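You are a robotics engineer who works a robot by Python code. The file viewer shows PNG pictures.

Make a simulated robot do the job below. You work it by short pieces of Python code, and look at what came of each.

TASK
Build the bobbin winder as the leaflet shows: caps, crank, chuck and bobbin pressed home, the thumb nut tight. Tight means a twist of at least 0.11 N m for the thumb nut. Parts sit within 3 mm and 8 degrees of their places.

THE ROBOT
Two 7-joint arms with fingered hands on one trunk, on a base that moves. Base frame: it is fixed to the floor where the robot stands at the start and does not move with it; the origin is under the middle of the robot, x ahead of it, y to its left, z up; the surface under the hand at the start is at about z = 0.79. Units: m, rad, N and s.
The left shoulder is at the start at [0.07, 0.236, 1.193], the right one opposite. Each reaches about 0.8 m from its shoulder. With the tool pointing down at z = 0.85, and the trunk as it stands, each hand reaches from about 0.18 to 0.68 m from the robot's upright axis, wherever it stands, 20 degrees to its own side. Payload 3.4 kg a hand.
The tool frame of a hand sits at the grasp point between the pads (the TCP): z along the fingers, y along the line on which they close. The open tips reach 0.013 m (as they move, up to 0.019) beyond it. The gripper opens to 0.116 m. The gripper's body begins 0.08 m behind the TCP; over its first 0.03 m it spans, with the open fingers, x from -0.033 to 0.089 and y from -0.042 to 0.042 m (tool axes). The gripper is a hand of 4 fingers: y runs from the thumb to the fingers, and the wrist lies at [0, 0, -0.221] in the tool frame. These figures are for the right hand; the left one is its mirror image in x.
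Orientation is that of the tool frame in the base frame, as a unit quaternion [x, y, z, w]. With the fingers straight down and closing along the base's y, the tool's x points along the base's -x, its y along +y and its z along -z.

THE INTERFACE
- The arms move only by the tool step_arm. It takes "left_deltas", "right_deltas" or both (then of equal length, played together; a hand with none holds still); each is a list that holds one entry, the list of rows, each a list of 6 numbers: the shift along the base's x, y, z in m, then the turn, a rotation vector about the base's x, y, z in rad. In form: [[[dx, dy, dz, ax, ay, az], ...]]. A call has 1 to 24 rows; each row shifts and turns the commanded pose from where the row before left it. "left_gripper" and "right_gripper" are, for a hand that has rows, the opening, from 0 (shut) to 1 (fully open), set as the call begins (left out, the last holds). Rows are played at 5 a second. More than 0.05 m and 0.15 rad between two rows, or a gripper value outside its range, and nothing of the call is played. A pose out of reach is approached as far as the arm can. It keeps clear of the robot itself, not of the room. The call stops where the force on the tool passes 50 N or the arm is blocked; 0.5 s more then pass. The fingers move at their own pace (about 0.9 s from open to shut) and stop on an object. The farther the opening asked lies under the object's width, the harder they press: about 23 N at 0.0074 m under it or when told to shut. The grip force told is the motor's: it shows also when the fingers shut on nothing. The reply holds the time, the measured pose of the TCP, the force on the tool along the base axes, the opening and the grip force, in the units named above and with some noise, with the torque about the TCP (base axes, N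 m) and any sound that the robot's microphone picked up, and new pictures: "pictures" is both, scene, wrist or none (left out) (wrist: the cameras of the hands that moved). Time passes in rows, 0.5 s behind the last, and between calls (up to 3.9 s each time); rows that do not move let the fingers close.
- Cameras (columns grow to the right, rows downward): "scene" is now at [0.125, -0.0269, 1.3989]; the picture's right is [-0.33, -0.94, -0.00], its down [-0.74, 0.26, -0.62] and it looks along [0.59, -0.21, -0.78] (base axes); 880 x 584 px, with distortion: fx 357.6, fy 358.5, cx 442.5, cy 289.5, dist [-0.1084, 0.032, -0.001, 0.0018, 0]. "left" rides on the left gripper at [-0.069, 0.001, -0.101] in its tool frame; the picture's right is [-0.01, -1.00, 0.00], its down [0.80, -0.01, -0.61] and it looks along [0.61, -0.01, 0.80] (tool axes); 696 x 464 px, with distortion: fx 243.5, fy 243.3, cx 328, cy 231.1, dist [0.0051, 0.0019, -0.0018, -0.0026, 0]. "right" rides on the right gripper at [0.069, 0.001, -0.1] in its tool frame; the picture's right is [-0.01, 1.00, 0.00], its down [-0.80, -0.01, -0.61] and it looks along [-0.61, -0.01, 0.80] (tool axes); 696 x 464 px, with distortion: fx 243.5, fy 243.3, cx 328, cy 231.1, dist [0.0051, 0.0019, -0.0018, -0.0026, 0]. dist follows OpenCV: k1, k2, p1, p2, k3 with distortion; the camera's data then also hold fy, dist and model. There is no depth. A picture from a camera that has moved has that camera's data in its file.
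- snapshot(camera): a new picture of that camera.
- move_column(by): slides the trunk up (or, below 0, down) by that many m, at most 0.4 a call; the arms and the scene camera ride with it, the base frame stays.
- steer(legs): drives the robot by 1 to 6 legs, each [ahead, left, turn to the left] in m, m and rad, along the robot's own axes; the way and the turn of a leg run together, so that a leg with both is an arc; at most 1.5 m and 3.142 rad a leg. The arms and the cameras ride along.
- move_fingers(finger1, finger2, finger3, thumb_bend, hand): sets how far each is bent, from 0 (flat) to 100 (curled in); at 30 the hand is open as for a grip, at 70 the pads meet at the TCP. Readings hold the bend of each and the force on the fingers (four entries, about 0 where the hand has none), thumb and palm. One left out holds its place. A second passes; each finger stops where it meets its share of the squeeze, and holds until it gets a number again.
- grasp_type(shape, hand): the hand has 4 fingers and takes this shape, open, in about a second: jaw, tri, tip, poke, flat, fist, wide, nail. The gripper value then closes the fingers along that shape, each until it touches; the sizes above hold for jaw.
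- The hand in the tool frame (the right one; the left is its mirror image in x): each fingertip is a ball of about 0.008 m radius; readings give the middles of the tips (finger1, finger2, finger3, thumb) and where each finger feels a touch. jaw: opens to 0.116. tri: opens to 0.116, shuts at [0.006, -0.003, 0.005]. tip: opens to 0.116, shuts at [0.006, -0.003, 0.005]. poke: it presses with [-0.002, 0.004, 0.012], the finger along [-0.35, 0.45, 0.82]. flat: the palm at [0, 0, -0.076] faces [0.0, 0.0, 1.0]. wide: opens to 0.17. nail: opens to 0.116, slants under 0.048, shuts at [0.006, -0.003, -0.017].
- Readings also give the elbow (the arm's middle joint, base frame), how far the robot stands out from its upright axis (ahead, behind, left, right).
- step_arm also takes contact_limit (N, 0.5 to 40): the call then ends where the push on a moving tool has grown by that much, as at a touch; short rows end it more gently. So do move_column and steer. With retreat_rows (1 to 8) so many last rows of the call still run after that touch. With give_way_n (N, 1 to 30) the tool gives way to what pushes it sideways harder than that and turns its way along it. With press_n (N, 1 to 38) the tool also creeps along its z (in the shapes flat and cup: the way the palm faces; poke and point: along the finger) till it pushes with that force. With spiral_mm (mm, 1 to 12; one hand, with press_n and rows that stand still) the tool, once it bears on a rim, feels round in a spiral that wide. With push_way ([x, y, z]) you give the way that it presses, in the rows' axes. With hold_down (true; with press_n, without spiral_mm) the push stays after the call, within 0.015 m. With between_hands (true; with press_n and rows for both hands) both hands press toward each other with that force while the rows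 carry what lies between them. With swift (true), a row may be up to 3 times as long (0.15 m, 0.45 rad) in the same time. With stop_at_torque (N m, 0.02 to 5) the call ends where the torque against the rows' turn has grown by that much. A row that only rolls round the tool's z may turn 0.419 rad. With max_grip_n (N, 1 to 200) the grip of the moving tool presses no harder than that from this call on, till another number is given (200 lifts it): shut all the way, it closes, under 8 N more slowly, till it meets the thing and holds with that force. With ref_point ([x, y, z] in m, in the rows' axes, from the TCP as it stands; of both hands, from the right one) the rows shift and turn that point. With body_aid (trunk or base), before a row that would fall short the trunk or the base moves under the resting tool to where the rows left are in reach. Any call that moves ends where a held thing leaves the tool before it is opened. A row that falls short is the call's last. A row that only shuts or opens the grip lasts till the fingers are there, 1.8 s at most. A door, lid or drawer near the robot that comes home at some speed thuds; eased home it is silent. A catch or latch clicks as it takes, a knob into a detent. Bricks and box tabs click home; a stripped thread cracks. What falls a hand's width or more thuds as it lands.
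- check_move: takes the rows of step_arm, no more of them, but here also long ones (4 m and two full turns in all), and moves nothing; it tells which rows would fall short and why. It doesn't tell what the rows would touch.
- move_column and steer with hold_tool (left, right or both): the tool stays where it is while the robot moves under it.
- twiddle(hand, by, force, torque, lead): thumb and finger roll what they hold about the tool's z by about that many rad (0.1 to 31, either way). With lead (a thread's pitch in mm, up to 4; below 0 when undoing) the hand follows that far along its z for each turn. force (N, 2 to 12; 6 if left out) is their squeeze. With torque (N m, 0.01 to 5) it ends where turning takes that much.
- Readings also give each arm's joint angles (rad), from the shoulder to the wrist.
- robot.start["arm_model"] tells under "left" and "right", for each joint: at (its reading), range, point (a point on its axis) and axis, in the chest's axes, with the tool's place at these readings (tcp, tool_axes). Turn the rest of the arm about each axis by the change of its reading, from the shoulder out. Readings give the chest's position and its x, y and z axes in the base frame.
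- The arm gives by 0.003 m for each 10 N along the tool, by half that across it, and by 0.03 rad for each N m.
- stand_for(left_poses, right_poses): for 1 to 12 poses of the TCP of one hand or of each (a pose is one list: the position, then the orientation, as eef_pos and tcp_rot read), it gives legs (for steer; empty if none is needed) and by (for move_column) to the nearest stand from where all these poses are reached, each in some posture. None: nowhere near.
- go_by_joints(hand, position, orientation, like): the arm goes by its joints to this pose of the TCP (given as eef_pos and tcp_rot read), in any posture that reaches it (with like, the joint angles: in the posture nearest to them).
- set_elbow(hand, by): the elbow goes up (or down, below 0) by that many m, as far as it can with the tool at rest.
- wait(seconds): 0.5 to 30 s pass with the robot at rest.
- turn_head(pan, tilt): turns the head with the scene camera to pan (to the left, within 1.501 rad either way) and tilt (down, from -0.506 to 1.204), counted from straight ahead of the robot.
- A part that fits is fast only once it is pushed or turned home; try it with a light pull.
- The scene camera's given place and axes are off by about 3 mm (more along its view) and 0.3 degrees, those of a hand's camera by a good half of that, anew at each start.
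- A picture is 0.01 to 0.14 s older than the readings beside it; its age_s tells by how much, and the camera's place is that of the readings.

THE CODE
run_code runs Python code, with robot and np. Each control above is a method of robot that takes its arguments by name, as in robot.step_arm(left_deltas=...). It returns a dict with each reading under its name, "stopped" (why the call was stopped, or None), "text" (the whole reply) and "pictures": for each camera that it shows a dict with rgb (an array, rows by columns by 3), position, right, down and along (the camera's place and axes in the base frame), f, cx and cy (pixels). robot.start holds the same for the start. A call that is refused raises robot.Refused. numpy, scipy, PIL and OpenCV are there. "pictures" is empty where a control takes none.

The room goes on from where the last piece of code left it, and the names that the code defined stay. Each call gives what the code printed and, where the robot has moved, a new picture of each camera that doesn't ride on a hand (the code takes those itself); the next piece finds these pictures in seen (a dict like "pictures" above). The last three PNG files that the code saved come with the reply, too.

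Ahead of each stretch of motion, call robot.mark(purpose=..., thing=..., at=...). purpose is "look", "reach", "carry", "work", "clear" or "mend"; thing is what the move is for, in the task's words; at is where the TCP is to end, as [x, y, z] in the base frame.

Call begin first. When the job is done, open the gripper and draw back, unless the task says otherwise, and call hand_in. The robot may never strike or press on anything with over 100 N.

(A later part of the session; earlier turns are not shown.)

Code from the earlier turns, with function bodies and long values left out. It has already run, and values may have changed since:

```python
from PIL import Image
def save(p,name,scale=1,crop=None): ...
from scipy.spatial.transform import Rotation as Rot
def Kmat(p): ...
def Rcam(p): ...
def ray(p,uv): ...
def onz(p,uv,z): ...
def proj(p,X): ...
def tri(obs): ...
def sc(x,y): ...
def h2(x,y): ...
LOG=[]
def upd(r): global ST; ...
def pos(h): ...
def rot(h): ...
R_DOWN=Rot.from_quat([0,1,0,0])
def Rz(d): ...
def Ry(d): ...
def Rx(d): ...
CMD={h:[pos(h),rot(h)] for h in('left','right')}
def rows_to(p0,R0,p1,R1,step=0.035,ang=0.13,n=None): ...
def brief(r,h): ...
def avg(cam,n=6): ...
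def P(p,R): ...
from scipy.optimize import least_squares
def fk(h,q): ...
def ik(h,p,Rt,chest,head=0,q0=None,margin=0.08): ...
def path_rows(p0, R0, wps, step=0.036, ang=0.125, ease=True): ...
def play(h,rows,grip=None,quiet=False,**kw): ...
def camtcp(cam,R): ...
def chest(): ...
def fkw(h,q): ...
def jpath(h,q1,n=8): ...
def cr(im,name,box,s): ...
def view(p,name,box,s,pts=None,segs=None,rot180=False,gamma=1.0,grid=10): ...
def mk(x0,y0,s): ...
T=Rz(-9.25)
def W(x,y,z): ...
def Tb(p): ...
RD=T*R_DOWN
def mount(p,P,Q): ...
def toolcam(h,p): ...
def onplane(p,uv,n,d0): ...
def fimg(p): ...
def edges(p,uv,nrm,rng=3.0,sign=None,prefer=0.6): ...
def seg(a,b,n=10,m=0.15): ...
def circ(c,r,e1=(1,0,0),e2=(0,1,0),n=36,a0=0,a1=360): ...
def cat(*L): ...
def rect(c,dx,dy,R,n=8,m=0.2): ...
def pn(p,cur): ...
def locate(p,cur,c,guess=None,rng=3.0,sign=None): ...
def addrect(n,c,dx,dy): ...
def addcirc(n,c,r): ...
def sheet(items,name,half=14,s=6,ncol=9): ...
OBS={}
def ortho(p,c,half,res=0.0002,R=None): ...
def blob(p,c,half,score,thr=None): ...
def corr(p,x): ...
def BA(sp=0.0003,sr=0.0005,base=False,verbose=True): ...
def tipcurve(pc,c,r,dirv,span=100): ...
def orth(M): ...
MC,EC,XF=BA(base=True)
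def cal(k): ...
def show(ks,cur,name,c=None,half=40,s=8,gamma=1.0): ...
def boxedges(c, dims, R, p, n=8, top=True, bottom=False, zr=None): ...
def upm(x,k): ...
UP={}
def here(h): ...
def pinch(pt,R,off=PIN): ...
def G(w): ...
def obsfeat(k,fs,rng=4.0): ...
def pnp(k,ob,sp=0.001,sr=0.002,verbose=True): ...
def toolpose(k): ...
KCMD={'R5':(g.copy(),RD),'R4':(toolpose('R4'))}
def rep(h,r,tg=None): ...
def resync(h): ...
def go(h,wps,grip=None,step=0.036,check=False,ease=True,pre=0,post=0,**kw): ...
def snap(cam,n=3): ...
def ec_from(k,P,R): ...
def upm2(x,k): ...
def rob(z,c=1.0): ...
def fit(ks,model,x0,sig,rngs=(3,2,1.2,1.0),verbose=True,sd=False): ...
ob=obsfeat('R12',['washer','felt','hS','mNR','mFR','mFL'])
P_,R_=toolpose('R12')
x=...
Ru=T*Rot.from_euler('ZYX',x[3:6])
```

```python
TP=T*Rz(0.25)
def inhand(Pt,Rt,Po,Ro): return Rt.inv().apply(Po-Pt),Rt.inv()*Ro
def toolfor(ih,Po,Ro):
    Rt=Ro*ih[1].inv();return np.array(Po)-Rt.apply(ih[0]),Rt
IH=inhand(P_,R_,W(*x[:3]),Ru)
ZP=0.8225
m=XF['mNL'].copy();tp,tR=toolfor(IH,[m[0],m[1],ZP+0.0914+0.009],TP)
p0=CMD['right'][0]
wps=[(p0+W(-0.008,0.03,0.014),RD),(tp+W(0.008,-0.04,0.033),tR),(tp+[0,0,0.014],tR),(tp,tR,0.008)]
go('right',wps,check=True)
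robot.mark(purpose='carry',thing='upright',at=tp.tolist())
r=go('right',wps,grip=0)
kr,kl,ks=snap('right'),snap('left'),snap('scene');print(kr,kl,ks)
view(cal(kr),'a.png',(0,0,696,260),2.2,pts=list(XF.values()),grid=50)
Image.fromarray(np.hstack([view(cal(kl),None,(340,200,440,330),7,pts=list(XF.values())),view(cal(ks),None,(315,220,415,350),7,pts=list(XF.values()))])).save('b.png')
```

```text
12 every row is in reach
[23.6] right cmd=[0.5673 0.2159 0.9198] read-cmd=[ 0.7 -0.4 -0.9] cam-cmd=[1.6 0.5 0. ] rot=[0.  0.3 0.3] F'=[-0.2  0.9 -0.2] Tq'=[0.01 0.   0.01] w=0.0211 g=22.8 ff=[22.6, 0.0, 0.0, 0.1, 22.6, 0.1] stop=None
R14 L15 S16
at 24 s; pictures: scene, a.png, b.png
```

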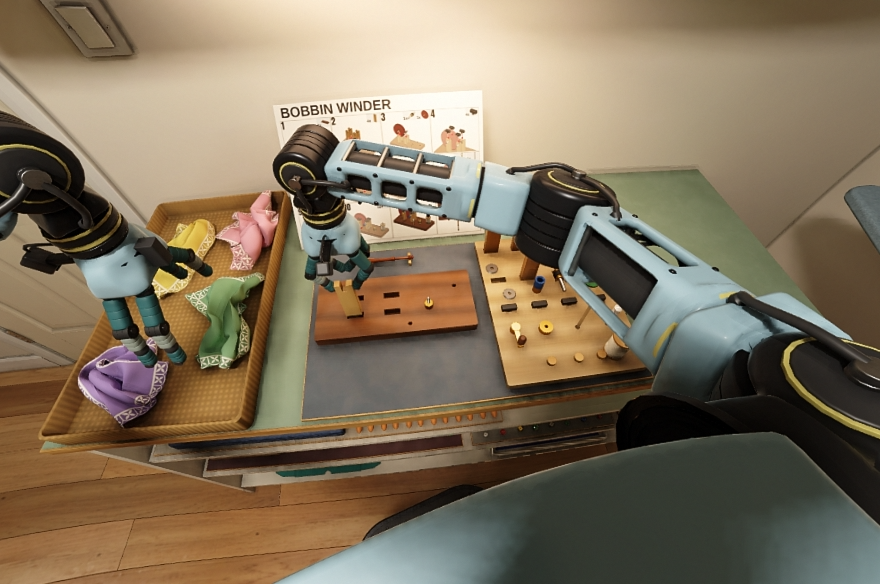

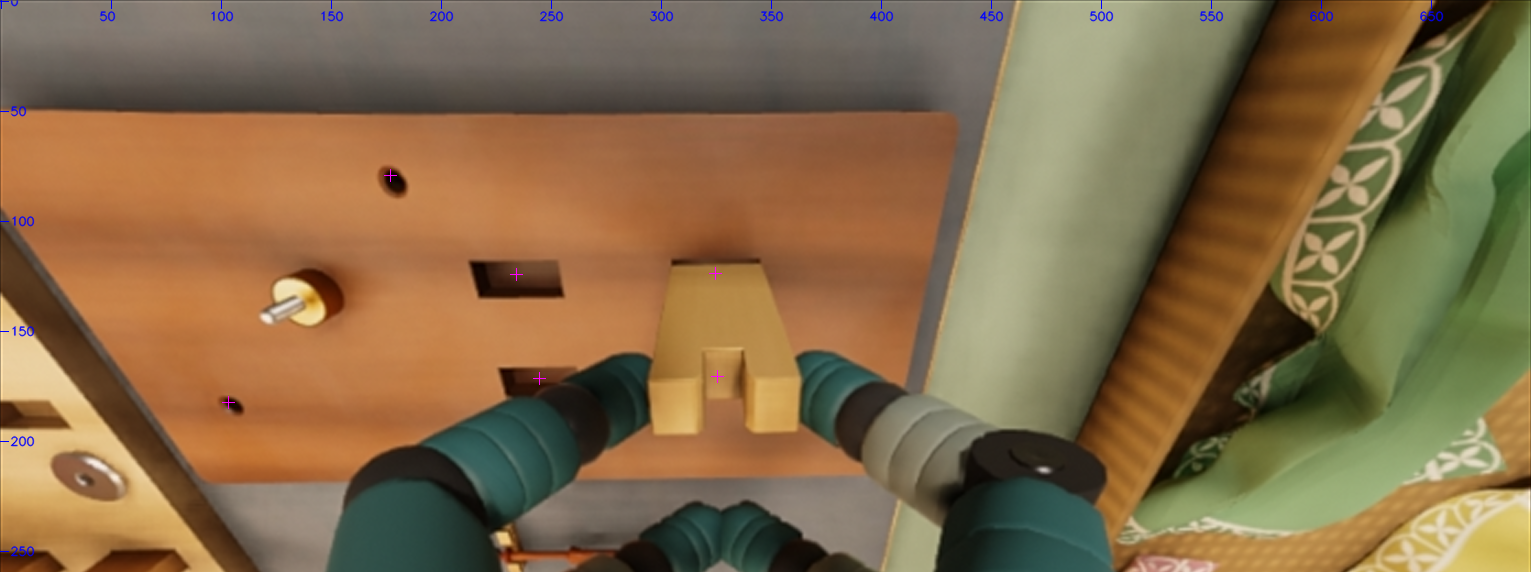

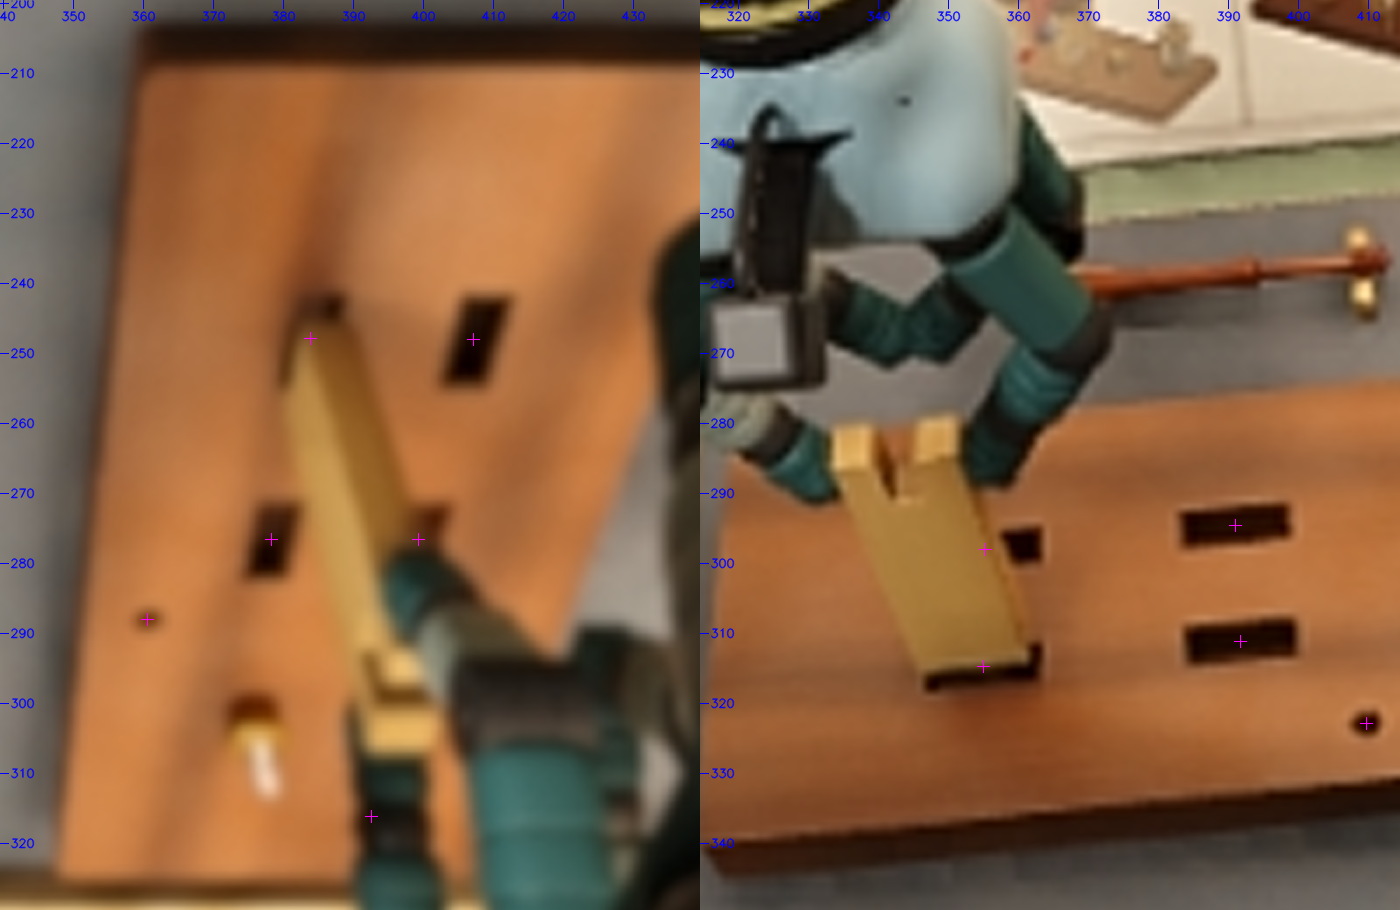

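```python
for k,fs in((kr,['mNR','hS','hG']),(kl,['mNR','mFL']),(ks,['mNR','mFR','hG']),('R12',['washer','felt','hS','mNR','mFR'])):
    for n,uv in obsfeat(k,fs,rng=3).items(): OBS[k,n]=uv
MC,EC2,XF=BA(sp=0.0007,sr=0.0015,base=False);EC.update(EC2)
def morts(k):
    return cat(*[rect(XF[n],0.0126,0.0306,TP) for n in('mNL','mNR','mFR','mFL')])
def fitup(ks,P0,R0,L=0.0914,sL=0.001,model=None):
    e=(T.inv()*R0).as_euler('ZYX')
    x=fit(ks,model or upm2,np.r_[Tb(P0),e,0.012,0.03,L],[.001,.001,.001,.015,.015,.015,.0001,.0001,sL],rngs=(3,2,1.2,1),sd=True)
    R=T*Rot.from_euler('ZYX',x[3:6]);return x,W(*x[:3]),R
P_,R_=toolpose(kr);x,Pu,Ru=fitup([kr,kl,ks],P_+R_.apply(IH[0]),R_*IH[1])
print(x,'foot-slot mm',Tb(Pu+Ru.apply([0,0,-x[8]])-XF['mNL'])*1000,'rot',np.degrees(Tb((Ru*TP.inv()).as_rotvec())))
show([kr,kl,ks],lambda k:upm2(x,k),'a.png',half={'R':44,'L':36,'S':24},s=6)
```

```text
cost 50.86693810167164 nres 191 base [-0. -0.  0.]
S [ 1.16 -0.05  2.67] [ 0.02  0.1  -0.21] sd [1.38 1.86 0.96 0.15 0.11 0.08]
L [-0.88 -0.94 -1.  ] [-0.06 -0.07  0.12] sd [0.78 0.92 0.94 0.11 0.1  0.1 ]
R [ 0.66  2.01 -1.39] [ 0.   -0.13 -0.11] sd [0.27 0.33 0.47 0.11 0.07 0.08]
L0 rms 0.09 [-0.12 -0.29 -0.06  0.02 -0.02  0.04] | L1 rms 0.05 [ 0.14  0.18  0.02 -0.02  0.02  0.  ] | L15 rms 0.07 [-0.16 -0.05 -0.04 -0.01 -0.02 -0.01] | R0 rms 0.06 [ 0.36  0.29  0.04 -0.04  0.04  0.02] | R12 rms 0.07 [ 0.02 -0.29  0.67 -0.01 -0.05 -0.07] | R14 rms 0.13 [-0.09 -0.35 -0.77  0.05 -0.03 -0.01] | R2 rms 0.09 [ 0.23 -0.51 -0.68  0.06  0.02  0.05] | R4 rms 0.07 [-0.32  0.8   0.58 -0.04 -0.01 -0.02] | S0 rms 0.06 [ 0.07  0.01 -0.15 -0.   -0.01 -0.  ] | S1 rms 0.07 [-0.   -0.03 -0.08 -0.   -0.   -0.02] | S16 rms 0.04 [ 0.02  0.01  0.03 -0.    0.01  0.  ] | S2 rms 0.06 [ 0.02 -0.01  0.14  0.01  0.   -0.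  ] | S4 rms 0.08 [-0.04  0.02  0.11  0.    0.01 -0.  ] | 
cap1 [ 0.5342 -0.0745  0.8196] [0.55 0.45 0.8 ]
cap2 [ 0.5344 -0.1344  0.82  ] [0.57 0.49 0.81]
cap3 [ 0.5346 -0.1943  0.8203] [0.61 0.54 0.83]
cap4 [ 0.5348 -0.2543  0.8203] [0.65 0.61 0.85]
felt [ 0.5821 -0.2592  0.8184] [0.68 0.64 0.87]
hG [0.5208 0.115  0.8218] [0.51 0.44 0.73]
hS [0.5971 0.0231 0.822 ] [0.55 0.42 0.72]
mFL [0.5876 0.216  0.8222] [0.59 0.52 0.75]
mFR [0.5878 0.1468 0.8222] [0.56 0.47 0.73]
mNL [0.5496 0.2159 0.8222] [0.57 0.52 0.75]
mNR [0.5498 0.1467 0.8222] [0.53 0.45 0.73]
nut [ 0.4819 -0.1307  0.8277] [0.63 0.51 1.  ]
washer [ 0.5675 -0.0833  0.8192] [0.56 0.46 0.89]
med res px 0.19 n 219 sd [0.2  0.12 0.36 6.96 2.9  2.79 0.09 0.09 0.57]
[ 0.549   0.2172  0.924   0.0089  0.0023 -0.0114  0.012   0.03    0.091 ] foot-slot mm [-0.7069  0.2395 10.7809] rot [-0.656   0.1266  0.262 ]
at 24 s; pictures: a.png
```

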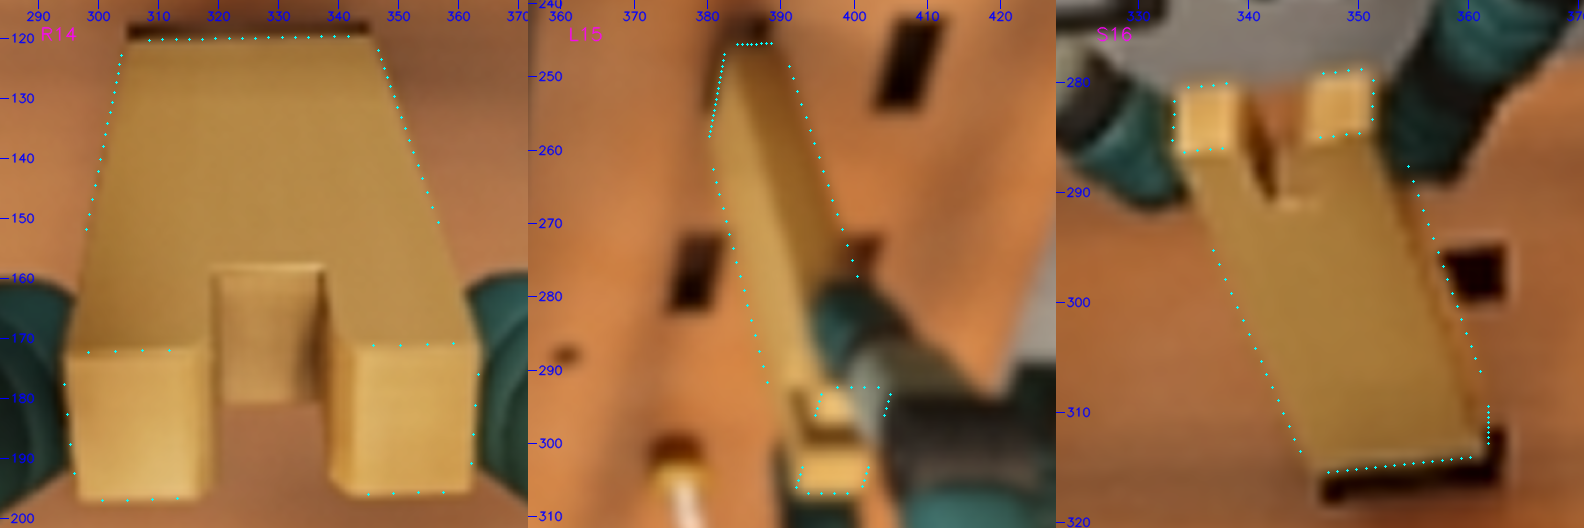

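```python
def relmove(h,Pobj,Robj,Pdes,Rdes,Ptool):
    # commanded pose that takes the object from its seen pose to the wanted one
    dR=Rdes*Robj.inv();Pn=np.array(Pdes)+dR.apply(Ptool-Pobj);return CMD[h][0]+(Pn-Ptool),dR*CMD[h][1]
LU=0.091
m=XF['mNL'];tp,tR=relmove('right',Pu,Ru,m+[0,0,LU+0.005],TP,P_)
robot.mark(purpose='carry',thing='upright',at=(tp-[0,0,0.02]).tolist())
r=go('right',[(tp,tR,0.004),(tp-[0,0,0.027],tR,0.003)],ease=False,contact_limit=6)
IH=inhand(P_,R_,Pu,Ru)
kr,kl,ks=snap('right'),snap('left'),snap('scene')
def pnps(d):
    for k,fs in d.items(): pnp(k,obsfeat(k,fs,rng=3.5),sp=0.0008,sr=0.0015,verbose=False)
pnps({kr:['mNR','hS','hG'],kl:['mNR','mFL'],ks:['mNR','mFR','hG']})
P_,R_=toolpose(kr);x,Pu,Ru=fitup([kr,kl,ks],P_+R_.apply(IH[0]),R_*IH[1],model=upm)
print('top-slot mm',Tb(Pu-m)*1000,'rot',np.degrees(Tb((Ru*TP.inv()).as_rotvec())))
show([kr,kl,ks],lambda k:upm(x,k),'a.png',half={'R':44,'L':36,'S':24},s=6)
```

```text
[26.5] right cmd=[0.5678 0.2145 0.887 ] read-cmd=[0.9 0.8 7.2] cam-cmd=[2.3 1.8 8.6] rot=[-0.2  0.5  0.1] F'=[-0.1  0.2  1.5] Tq'=[-0.05  0.02 -0.01] w=0.0215 g=22.8 ff=[25.4, 0.0, 0.1, 0.0, 25.6, 0.1] stop=stopped in row 12 (right hand): the force on the tool changed by as much as was asked; the commanded pose now lies on the row's line, as far along as the tool got stopped in row 12 (right hand): the force on the tool changed by as much as was asked; the commanded pose now lies on the row's line, as far along as the tool got
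med res px 0.24 n 157 sd [0.2  0.09 0.37 8.6  5.77 3.17 0.09 0.09 1.  ]
top-slot mm [ 0.6433  0.3877 78.0744] rot [0.0422 0.0763 0.1221]
at 26 s; pictures: scene, a.png
```

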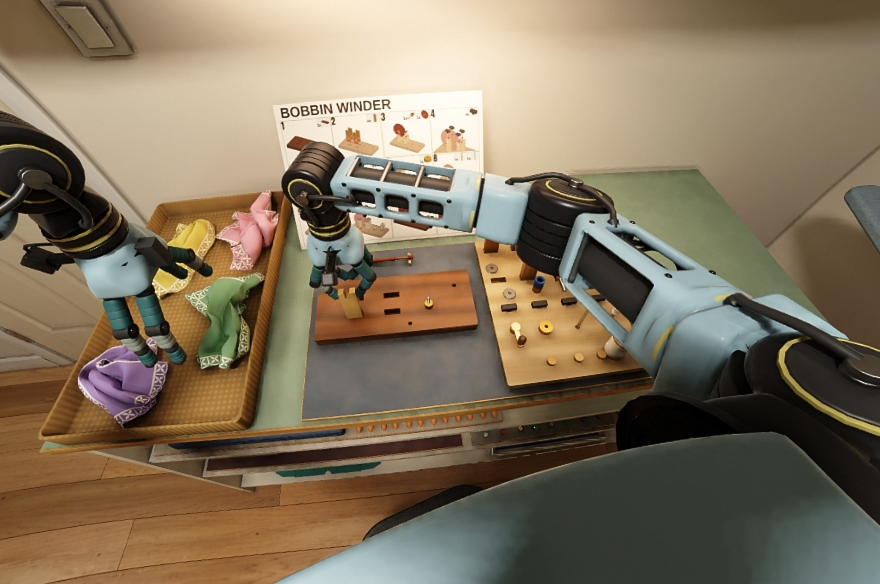

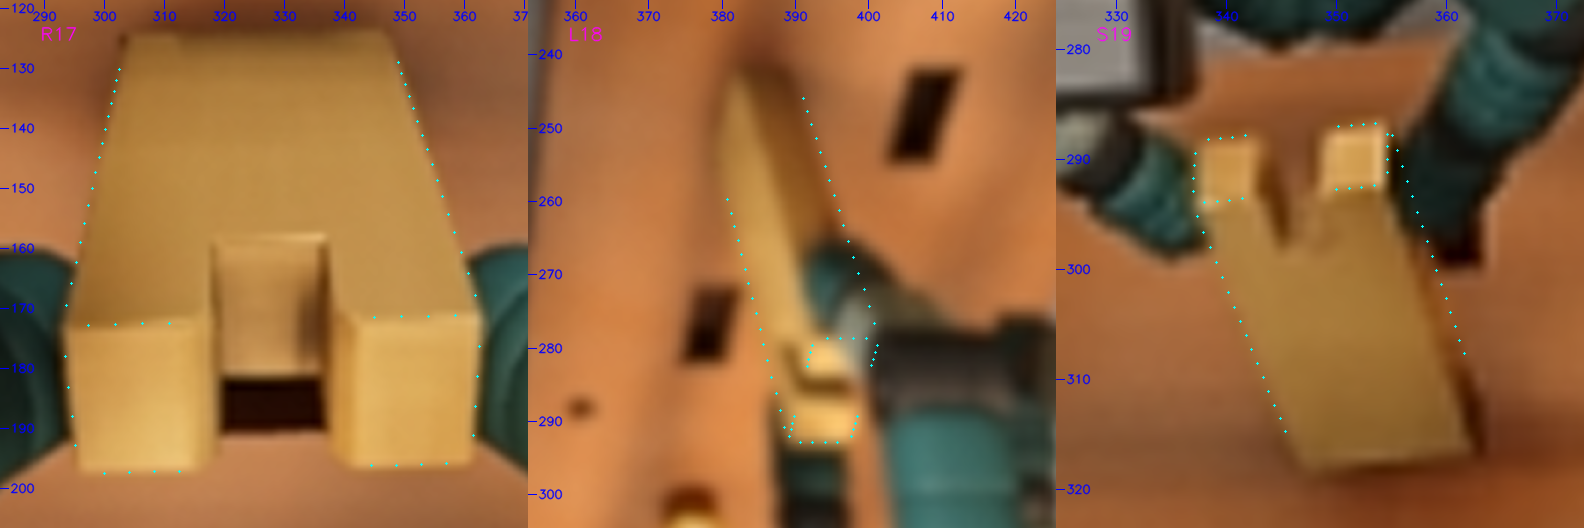

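```python
def rectpts(c,dx,dy,R): 
    C=[np.array(c)+R.apply([sx*dx/2,sy*dy/2,0]) for sx,sy in((1,1),(-1,1),(-1,-1),(1,-1))];return np.array(C)
pts=np.vstack([rectpts(XF['mNR']-[0,0,d],0.0126,0.0306,TP) for d in(0,0.015)])
a=view(cal('R14'),None,(205,105,270,150),12,pts=pts,gamma=0.5);b=view(cal(kr),None,(195,110,260,155),12,pts=pts,gamma=0.5)
Image.fromarray(np.hstack([a,b])).save('a.png')
for k in('R14',kr):
    x=fit([k],lambda x,k:rect(XF['mNR']+W(x[0],x[1],0),x[2],x[3],TP),[0,0,0.0126,0.0306],[.001]*4);print(x)
```

```text
med res px 0.09 n 32 sd 
[ 0.0001 -0.0002  0.0123  0.0303]
med res px 0.06 n 32 sd 
[ 0.     -0.0001  0.0124  0.0304]
at 26 s; pictures: a.png
```

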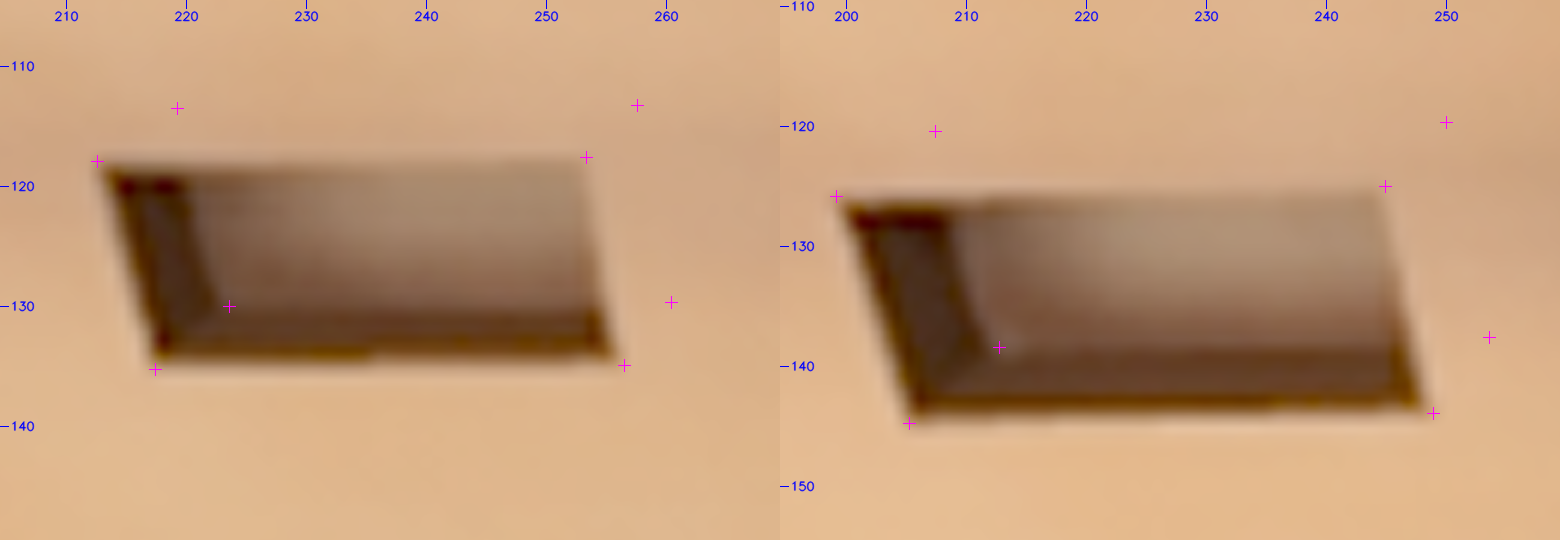

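```python
for n,(a_,b_),ks_ in(('NR',(0.604,-0.1293),['R12','R2','S4','S2']),('FL',(0.685,-0.0693),['R4','R2','S2']),('FR',(0.685,-0.1293),['R2','S2','S0'])):
    x=fit(ks_,upm,[a_,b_,0.8955,0.004,0,0,0.012,0.03],[.003,.003,.0005,.01,.005,.005,.0002,.0002],sd=True);print(n,x);UP[n]=x
    show(ks_,lambda k:upm(x,k),n+'.png',half={'R':40,'S':24},s=5)
```

```text
med res px 0.17 n 224 sd [0.15 0.16 0.3  6.74 3.47 3.61 0.14 0.15]
NR [ 0.6042 -0.129   0.8956  0.0109 -0.0008 -0.      0.0118  0.0297]
med res px 0.15 n 167 sd [0.38 0.14 0.4  8.58 4.78 3.48 0.18 0.15]
FL [ 0.6844 -0.0689  0.8951  0.0045 -0.0011  0.0001  0.012   0.0298]
med res px 0.11 n 167 sd [0.44 0.2  0.41 9.19 4.83 3.96 0.19 0.17]
FR [ 0.6845 -0.1287  0.8951  0.0038 -0.0011 -0.0014  0.012   0.0299]
at 26 s; pictures: NR.png, FL.png, FR.png
```

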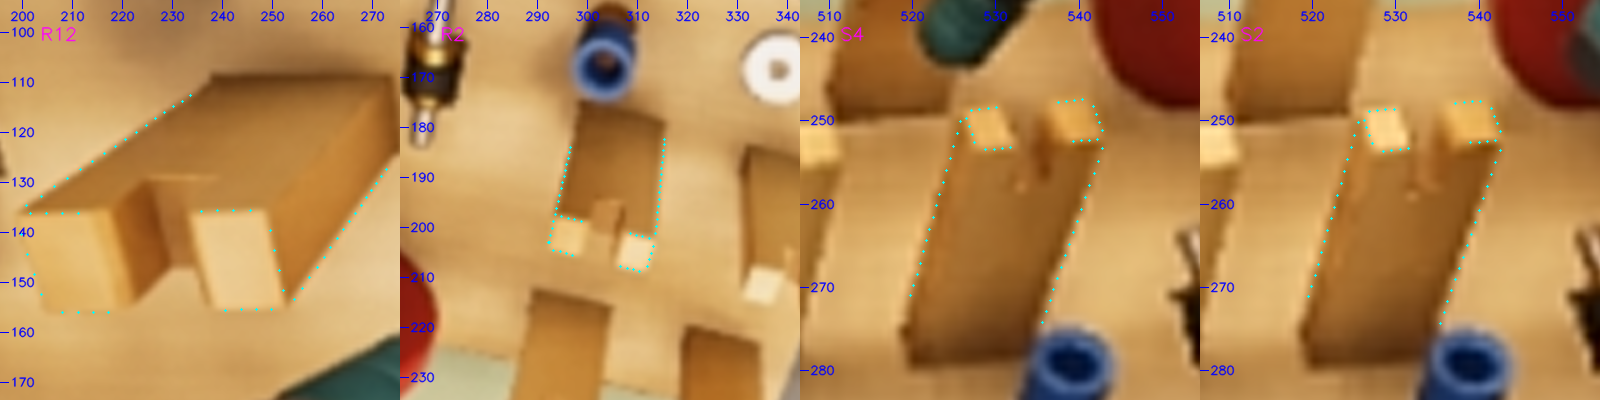

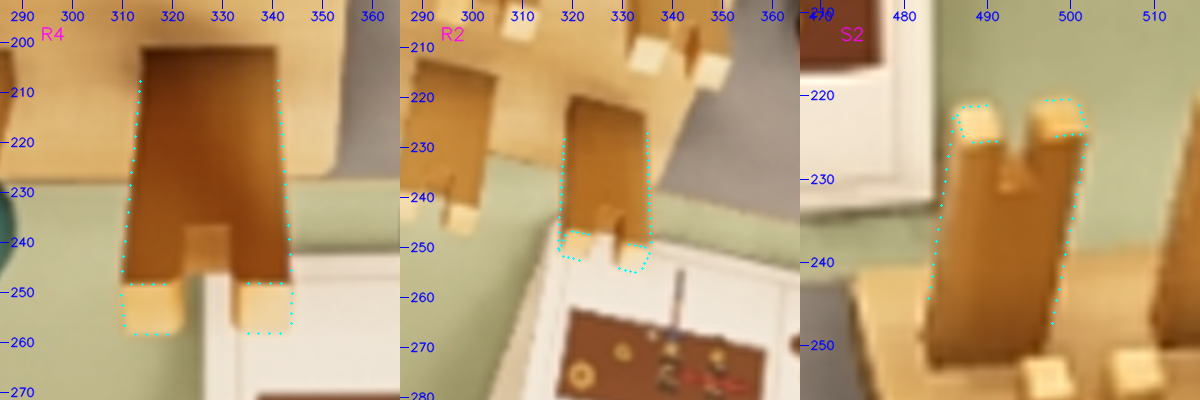

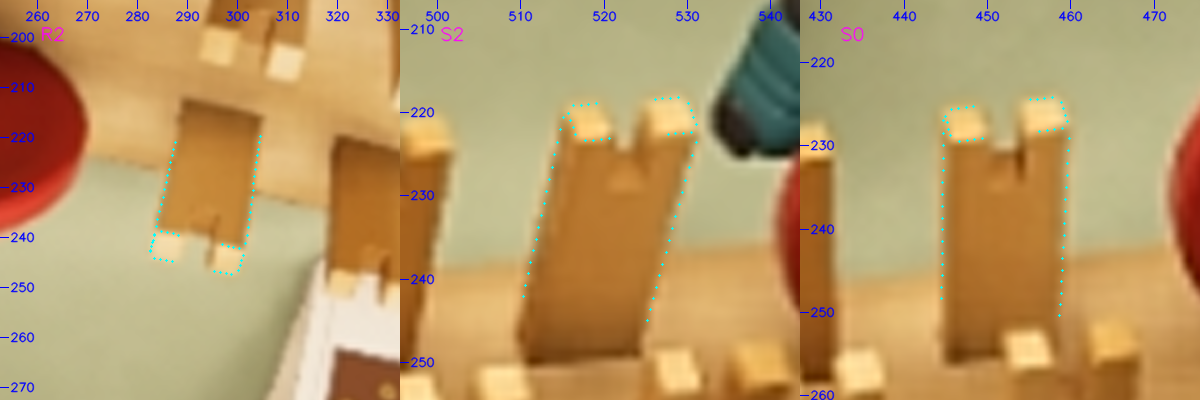

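```python
RDP=TP*R_DOWN
def release(thing,w,up=0.028,pre=2):
    p0,R0_=CMD['right'];robot.mark(purpose='clear',thing=thing,at=(p0+[0,0,up]).tolist())
    return go('right',[(p0+[0,0,up],R0_,0.014)],grip=G(w),pre=pre,ease=False)
def reach_up(n,w=0.040):
    x=UP[n];g=pinch(W(x[0],x[1],0.8955-0.008),RDP);p0=CMD['right'][0]
    robot.mark(purpose='reach',thing='upright',at=g.tolist())
    mid=(p0+g)/2;mid[2]=0.945
    r=go('right',[(mid,RDP),(g+[0,0,0.036],RDP),(g+[0,0,0.015],RDP,0.021),(g,RDP,0.008)],grip=G(w))
    return g
release('upright',0.040,up=0.03)
g=reach_up('NR')
k=snap('right');view(cal(k),'a.png',(200,60,460,280),4,pts=upm(UP['NR'],k)[0][::4])
```

```text
[28.8] right cmd=[0.5694 0.2158 0.9249] read-cmd=[-1.3 -0.3 -0.8] cam-cmd=[ 0.4 -0.1  0.7] rot=[ 0.1 -0.1  0. ] F'=[ 0.2  1.5 -0.4] Tq'=[-0.01  0.01  0.  ] w=0.041 g=0.0 ff=[0.0, 0.1, 0.0, 0.0, 0.1, 0.0] stop=None
[33.0] right cmd=[ 0.6232 -0.1289  0.8925] read-cmd=[-0.5  0.3 -2.5] cam-cmd=[ 1.4  1.2 -1.5] rot=[ 0.3 -0.1  0.2] F'=[ 0.3 -0.1  0.5] Tq'=[-0.    0.01  0.  ] w=0.041 g=0.0 ff=[0.0, 0.0, 0.0, 0.0, 0.0, 0.0] stop=None
at 33 s; pictures: scene, a.png
```

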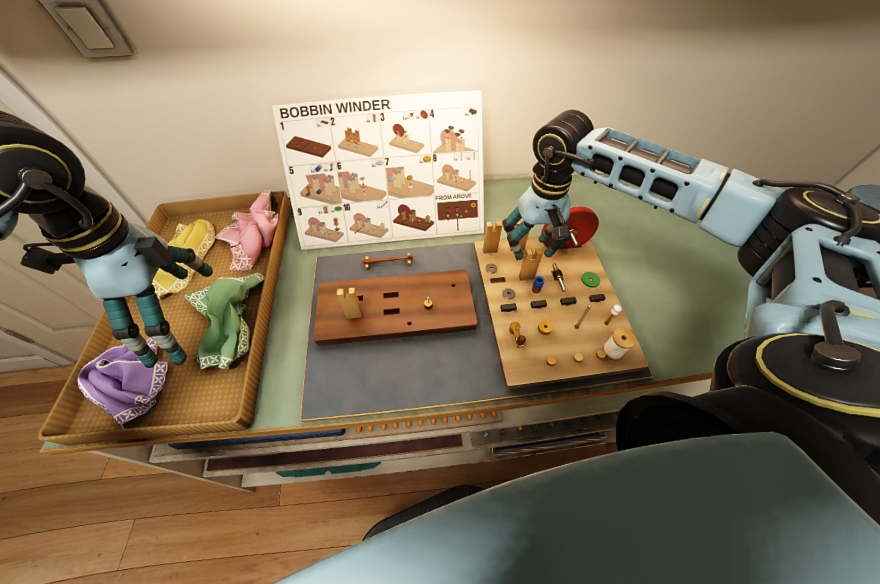

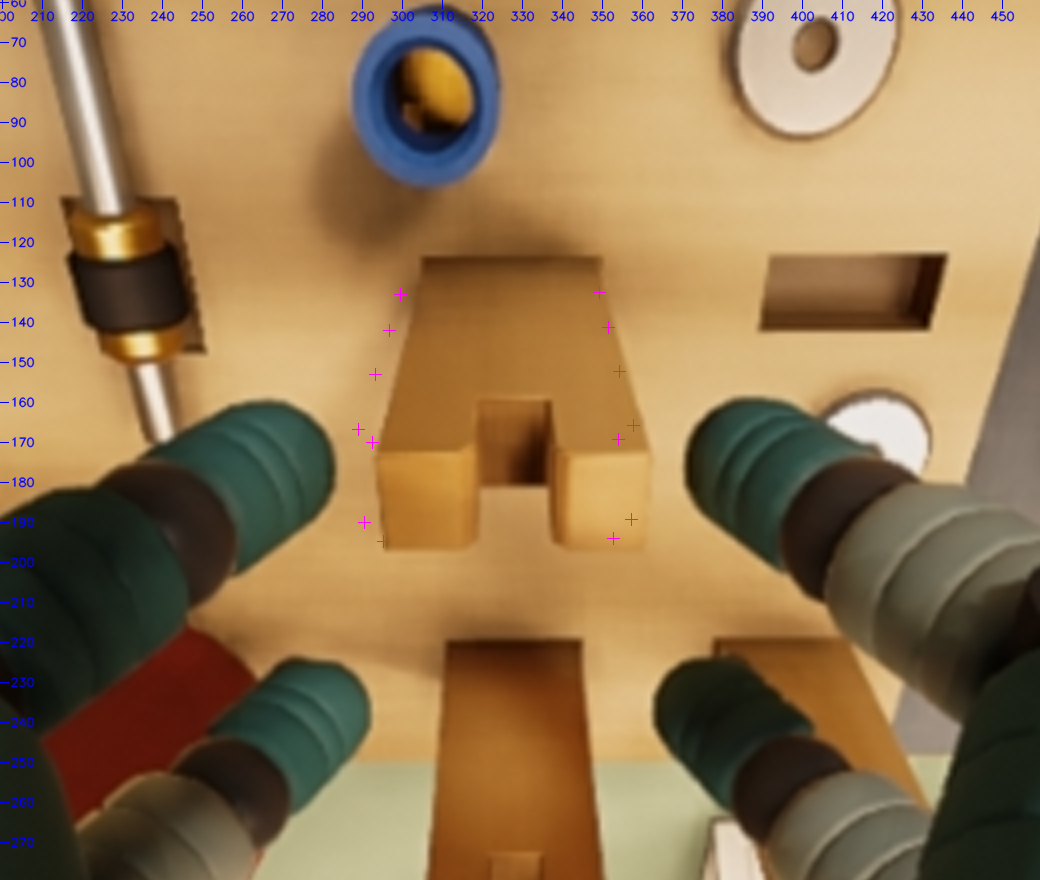

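```python
KNR=k
IH0=(np.array([0.0186,0.0003,-0.003]),RDP.inv()*TP)
def carry_up(slot,via,feats):
    global kr,kl,ks,P_,R_,Pu,Ru,x
    g=CMD['right'][0].copy();m=XF[slot]
    r=go('right',[],grip=0,pre=1)
    tp,tR=toolfor(IH0,m+[0,0,LU+0.008],TP)
    robot.mark(purpose='carry',thing='upright',at=tp.tolist())
    wps=[(g+[0,0,0.02],RDP,0.01),(g+[0,0,0.05],RDP,0.03)]+[(v,RDP) for v in via(g,tp)]+[(tp+[0,0,0.014],tR),(tp,tR,0.008)]
    r=go('right',wps)
    measure_up(slot,feats,IH0)
def measure_up(slot,feats,IH,seated=False):
    global kr,kl,ks,P_,R_,Pu,Ru,x
    kr,kl,ks=snap('right'),snap('left'),snap('scene')
    pnps({kr:feats[0],kl:feats[1],ks:feats[2]})
    P_,R_=toolpose(kr);md=upm if seated else upm2;x,Pu,Ru=fitup([kr,kl,ks],P_+R_.apply(IH[0]),R_*IH[1],L=LU,sL=0.0003,model=md)
    print(kr,'tool-cmd',(Tb(P_-CMD['right'][0])*1000).round(1),'foot-slot mm',(Tb(Pu+Ru.apply([0,0,-LU])-XF[slot])*1000).round(2),'top',(Tb(Pu-XF[slot])*1000).round(2),'rot',np.degrees(Tb((Ru*TP.inv()).as_rotvec())).round(2))
    show([kr,kl,ks],lambda k:md(x,k),'a.png',half={'R':44,'L':36,'S':24},s=6)
carry_up('mNR',lambda g,tp:[g+W(-0.005,0.04,0.066),tp+W(0.012,-0.05,0.036)],(['hS','hG'],['mFL'],['mFL','hG','hS']))
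view(cal(kr),'b.png',(0,0,696,260),2.2,pts=list(XF.values()),grid=50)
```

```text
[34.2] right cmd=[ 0.6232 -0.1289  0.8925] read-cmd=[-0.4  0.5 -2.5] cam-cmd=[ 1.5  1.2 -1.6] rot=[ 0.3 -0.1  0.2] F'=[ 0.3  0.5 -0.2] Tq'=[ 0.03 -0.01  0.  ] w=0.0255 g=0.1 ff=[0.1, 0.0, 0.1, 0.0, 0.1, 0.1] stop=None
[38.9] right cmd=[0.5684 0.1465 0.9182] read-cmd=[-1.6 -1.8 -1.1] cam-cmd=[ 0.2 -3.  -0.3] rot=[ 0.2 -0.2  0.2] F'=[ 0.4  0.3 -0.4] Tq'=[ 0.03  0.01 -0.01] w=0.0 g=22.6 ff=[0.0, 0.0, 0.0, 0.2, 0.1, 0.1] stop=None
med res px 0.32 n 111 sd [0.26 0.28 0.48 8.64 2.56 4.9  0.1  0.1  0.29]
R21 tool-cmd [-0.5 -2.5 -0.2] foot-slot mm [-1.91 -1.64  7.92] top [-0.37 -3.26 98.89] rot [1.02 0.97 0.27]
at 39 s; pictures: scene, a.png, b.png
```

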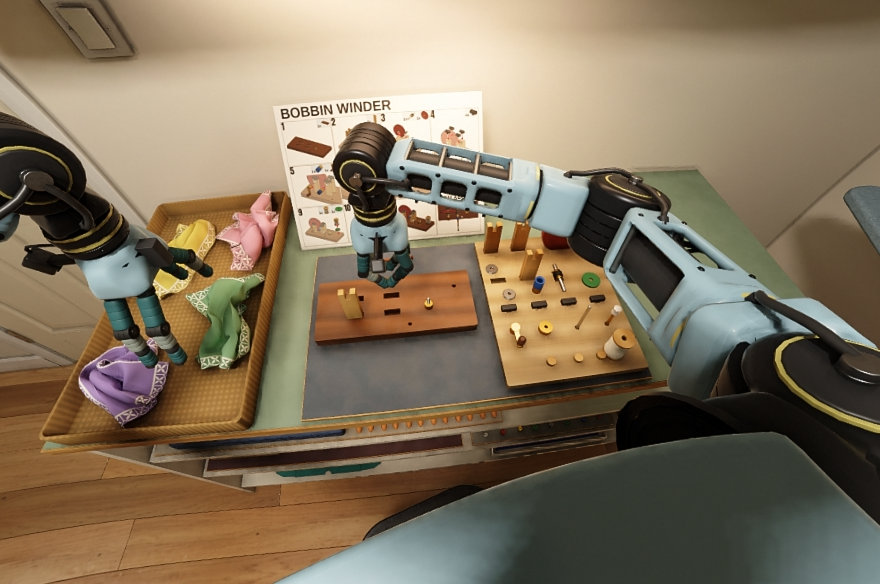

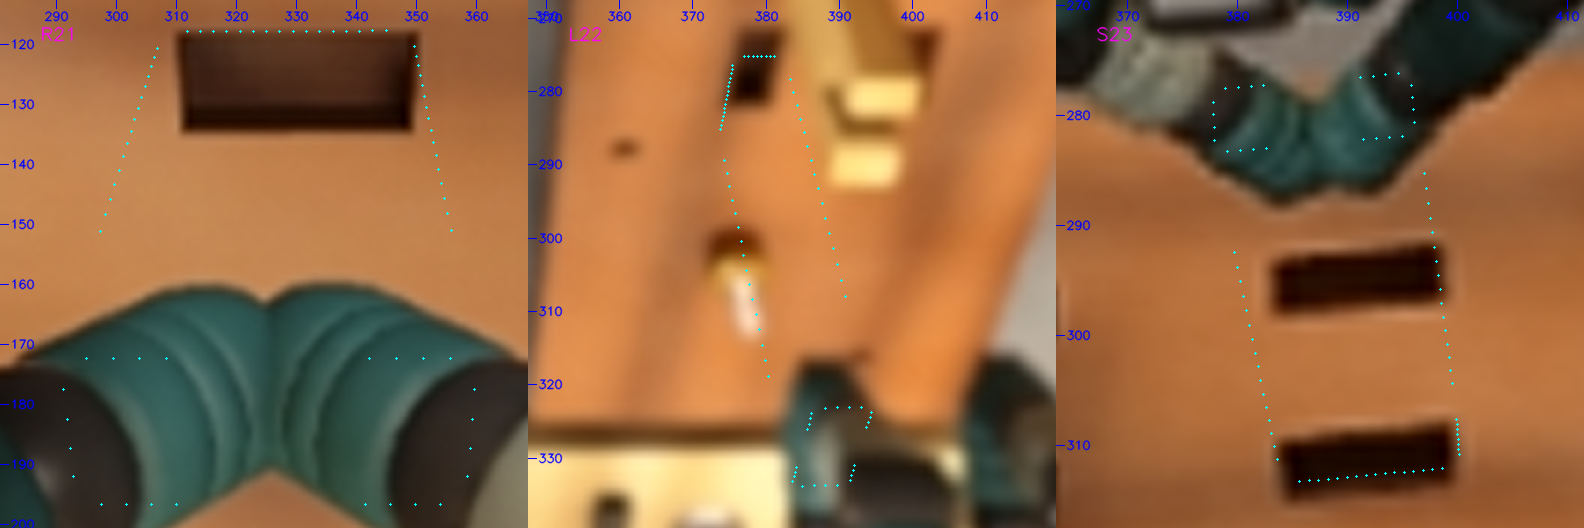

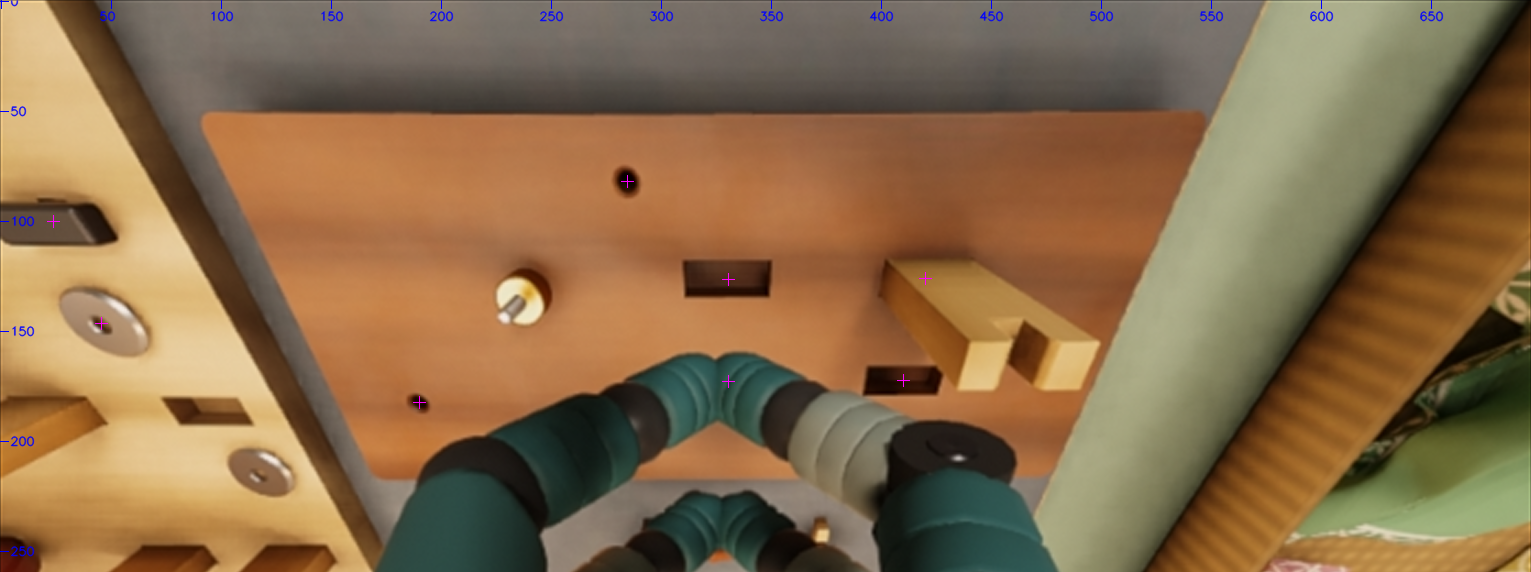

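```python
for l in LOG[-3:]: print(l['clock'],l['right_fingertips'],l['right_bend'],l['right_gripper_width'],l['right_gripper_force'],{k:v for k,v in l.items() if 'touch' in k})
x=fit([ks,kr],lambda x,k:upm(x,k) if k[0]=='S' else (upm(x,k)[0][:1],upm(x,k)[1][:1]),UP['NR'],[.003,.003,.0005,.01,.005,.005,.0002,.0002],sd=True);print(x,UP['NR'])
show([ks],lambda k:upm(x,k),'a.png',half=40,s=10)
```

```text
33.0 [[0.0193, 0.0291, 0.0052], [-0.0185, 0.0281, 0.0045], [-0.0188, -0.0276, 0.0035], [0.0187, -0.0283, 0.0039]] [56.0, 56.0, 57.0, 56.0] 0.041 0.0 {}
34.2 [[0.0184, 0.0232, 0.0046], [-0.0191, 0.0158, 0.0046], [-0.0187, -0.0161, 0.005], [0.0188, -0.0231, 0.0036]] [60.0, 65.0, 64.0, 59.0] 0.0255 0.1 {}
38.9 [[0.0192, 0.0046, 0.0033], [-0.019, 0.0042, 0.0051], [-0.0186, -0.0052, 0.0048], [0.0197, -0.0053, 0.0029]] [72.0, 71.0, 71.0, 72.0] 0.0 22.6 {}
med res px 0.08 n 56 sd [0.57 0.4  0.49 9.7  4.88 4.6  0.19 0.19]
[ 0.6041 -0.1287  0.8956  0.0107 -0.0009  0.      0.0118  0.0298] [ 0.6042 -0.129   0.8956  0.0109 -0.0008 -0.      0.0118  0.0297]
at 39 s; pictures: a.png
```

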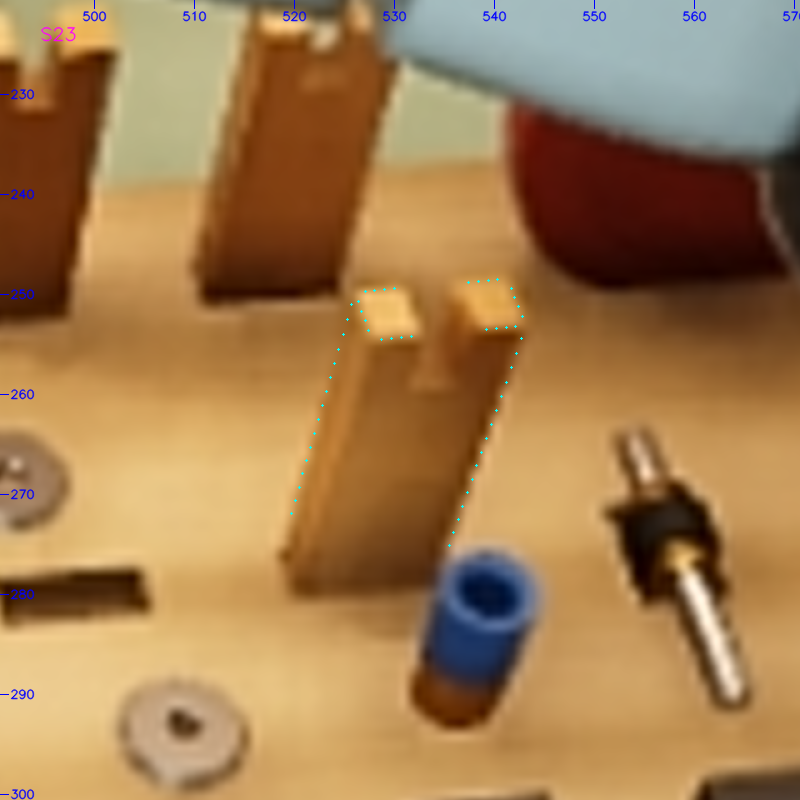

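```python
def close(h='right',fmin=15,n=5,grip=0,**kw):
    r=go(h,[],grip=grip,pre=n,**kw)
    for i in range(3):
        ff=r[h+'_finger forces']
        if ff[0]+ff[1]>fmin and ff[2]+ff[4]>fmin: return True
        r=upd(robot.wait(seconds=0.5));print('  wait',r[h+'_gripper_width'],r[h+'_gripper_force'],r[h+'_finger forces'])
    ff=r[h+'_finger forces'];return ff[0]+ff[1]>fmin and ff[2]+ff[4]>fmin
def reach_up(n,w=0.040,purpose='reach',lift=0):
    x=UP[n];g=pinch(W(x[0],x[1],0.8955-0.008),RDP);p0=CMD['right'][0]
    robot.mark(purpose=purpose,thing='upright',at=g.tolist())
    mid=(p0+g)/2;mid[2]=0.945
    r=go('right',[(mid,RDP),(g+[0,0,0.036],RDP),(g+[0,0,0.015],RDP,0.021),(g,RDP,0.008)],grip=G(w))
    return g
def carry_up(slot,via,feats):
    g=CMD['right'][0].copy();m=XF[slot]
    if not close(): print('NO GRIP');return False
    tp,tR=toolfor(IH0,m+[0,0,LU+0.008],TP)
    robot.mark(purpose='carry',thing='upright',at=tp.tolist())
    wps=[(g+[0,0,0.02],RDP,0.01),(g+[0,0,0.05],RDP,0.03)]+[(v,RDP) for v in via(g,tp)]+[(tp+[0,0,0.014],tR),(tp,tR,0.008)]
    r=go('right',wps)
    measure_up(slot,feats,IH0);return True
g=reach_up('NR',purpose='mend')
carry_up('mNR',lambda g,tp:[g+W(-0.005,0.04,0.066),tp+W(0.012,-0.05,0.036)],(['hS','hG','mFL'],['mFL'],['mFL','hG','hS']))
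```

```text
[42.8] right cmd=[ 0.6232 -0.1289  0.8925] read-cmd=[-1.7 -0.5 -1.3] cam-cmd=[ 0.1 -0.9 -0.6] rot=[ 0.3 -0.1  0.1] F'=[1.  0.3 1.1] Tq'=[ 0.01 -0.02 -0.02] w=0.0403 g=0.1 ff=[0.1, 0.1, 0.0, 0.0, 0.0, 0.0] stop=None
[45.1] right cmd=[ 0.6232 -0.1289  0.8925] read-cmd=[-1.6 -0.4 -0.8] cam-cmd=[ 0.2 -0.9 -0.1] rot=[ 0.4 -0.1  0.1] F'=[-0.5 -0.1 -0.1] Tq'=[-0.03  0.01 -0.03] w=0.0193 g=0.1 ff=[0.2, 0.0, 0.0, 0.0, 0.1, 0.0] stop=None
  wait 0.0166 23.1 [16.7, 0.0, 0.1, 0.1, 16.6, 0.0]
[50.3] right cmd=[0.5684 0.1465 0.9182] read-cmd=[ 0.  -1.8 -0.9] cam-cmd=[ 1.6 -0.4  0.1] rot=[ 0.4 -0.1  0.1] F'=[ 0.2 -0.2 -0.8] Tq'=[-0.03 -0.01 -0.01] w=0.0172 g=23.7 ff=[22.3, 0.1, 0.1, 0.0, 22.3, 0.1] stop=None
med res px 0.21 n 224 sd [0.2  0.11 0.36 6.82 2.28 2.34 0.09 0.09 0.28]
R24 tool-cmd [ 1.1 -1.7  0.2] foot-slot mm [ 1.25 -2.97  8.7 ] top [ 1.82 -1.38 99.68] rot [-1.    0.36 -0.18]
at 50 s; pictures: scene, a.png
```

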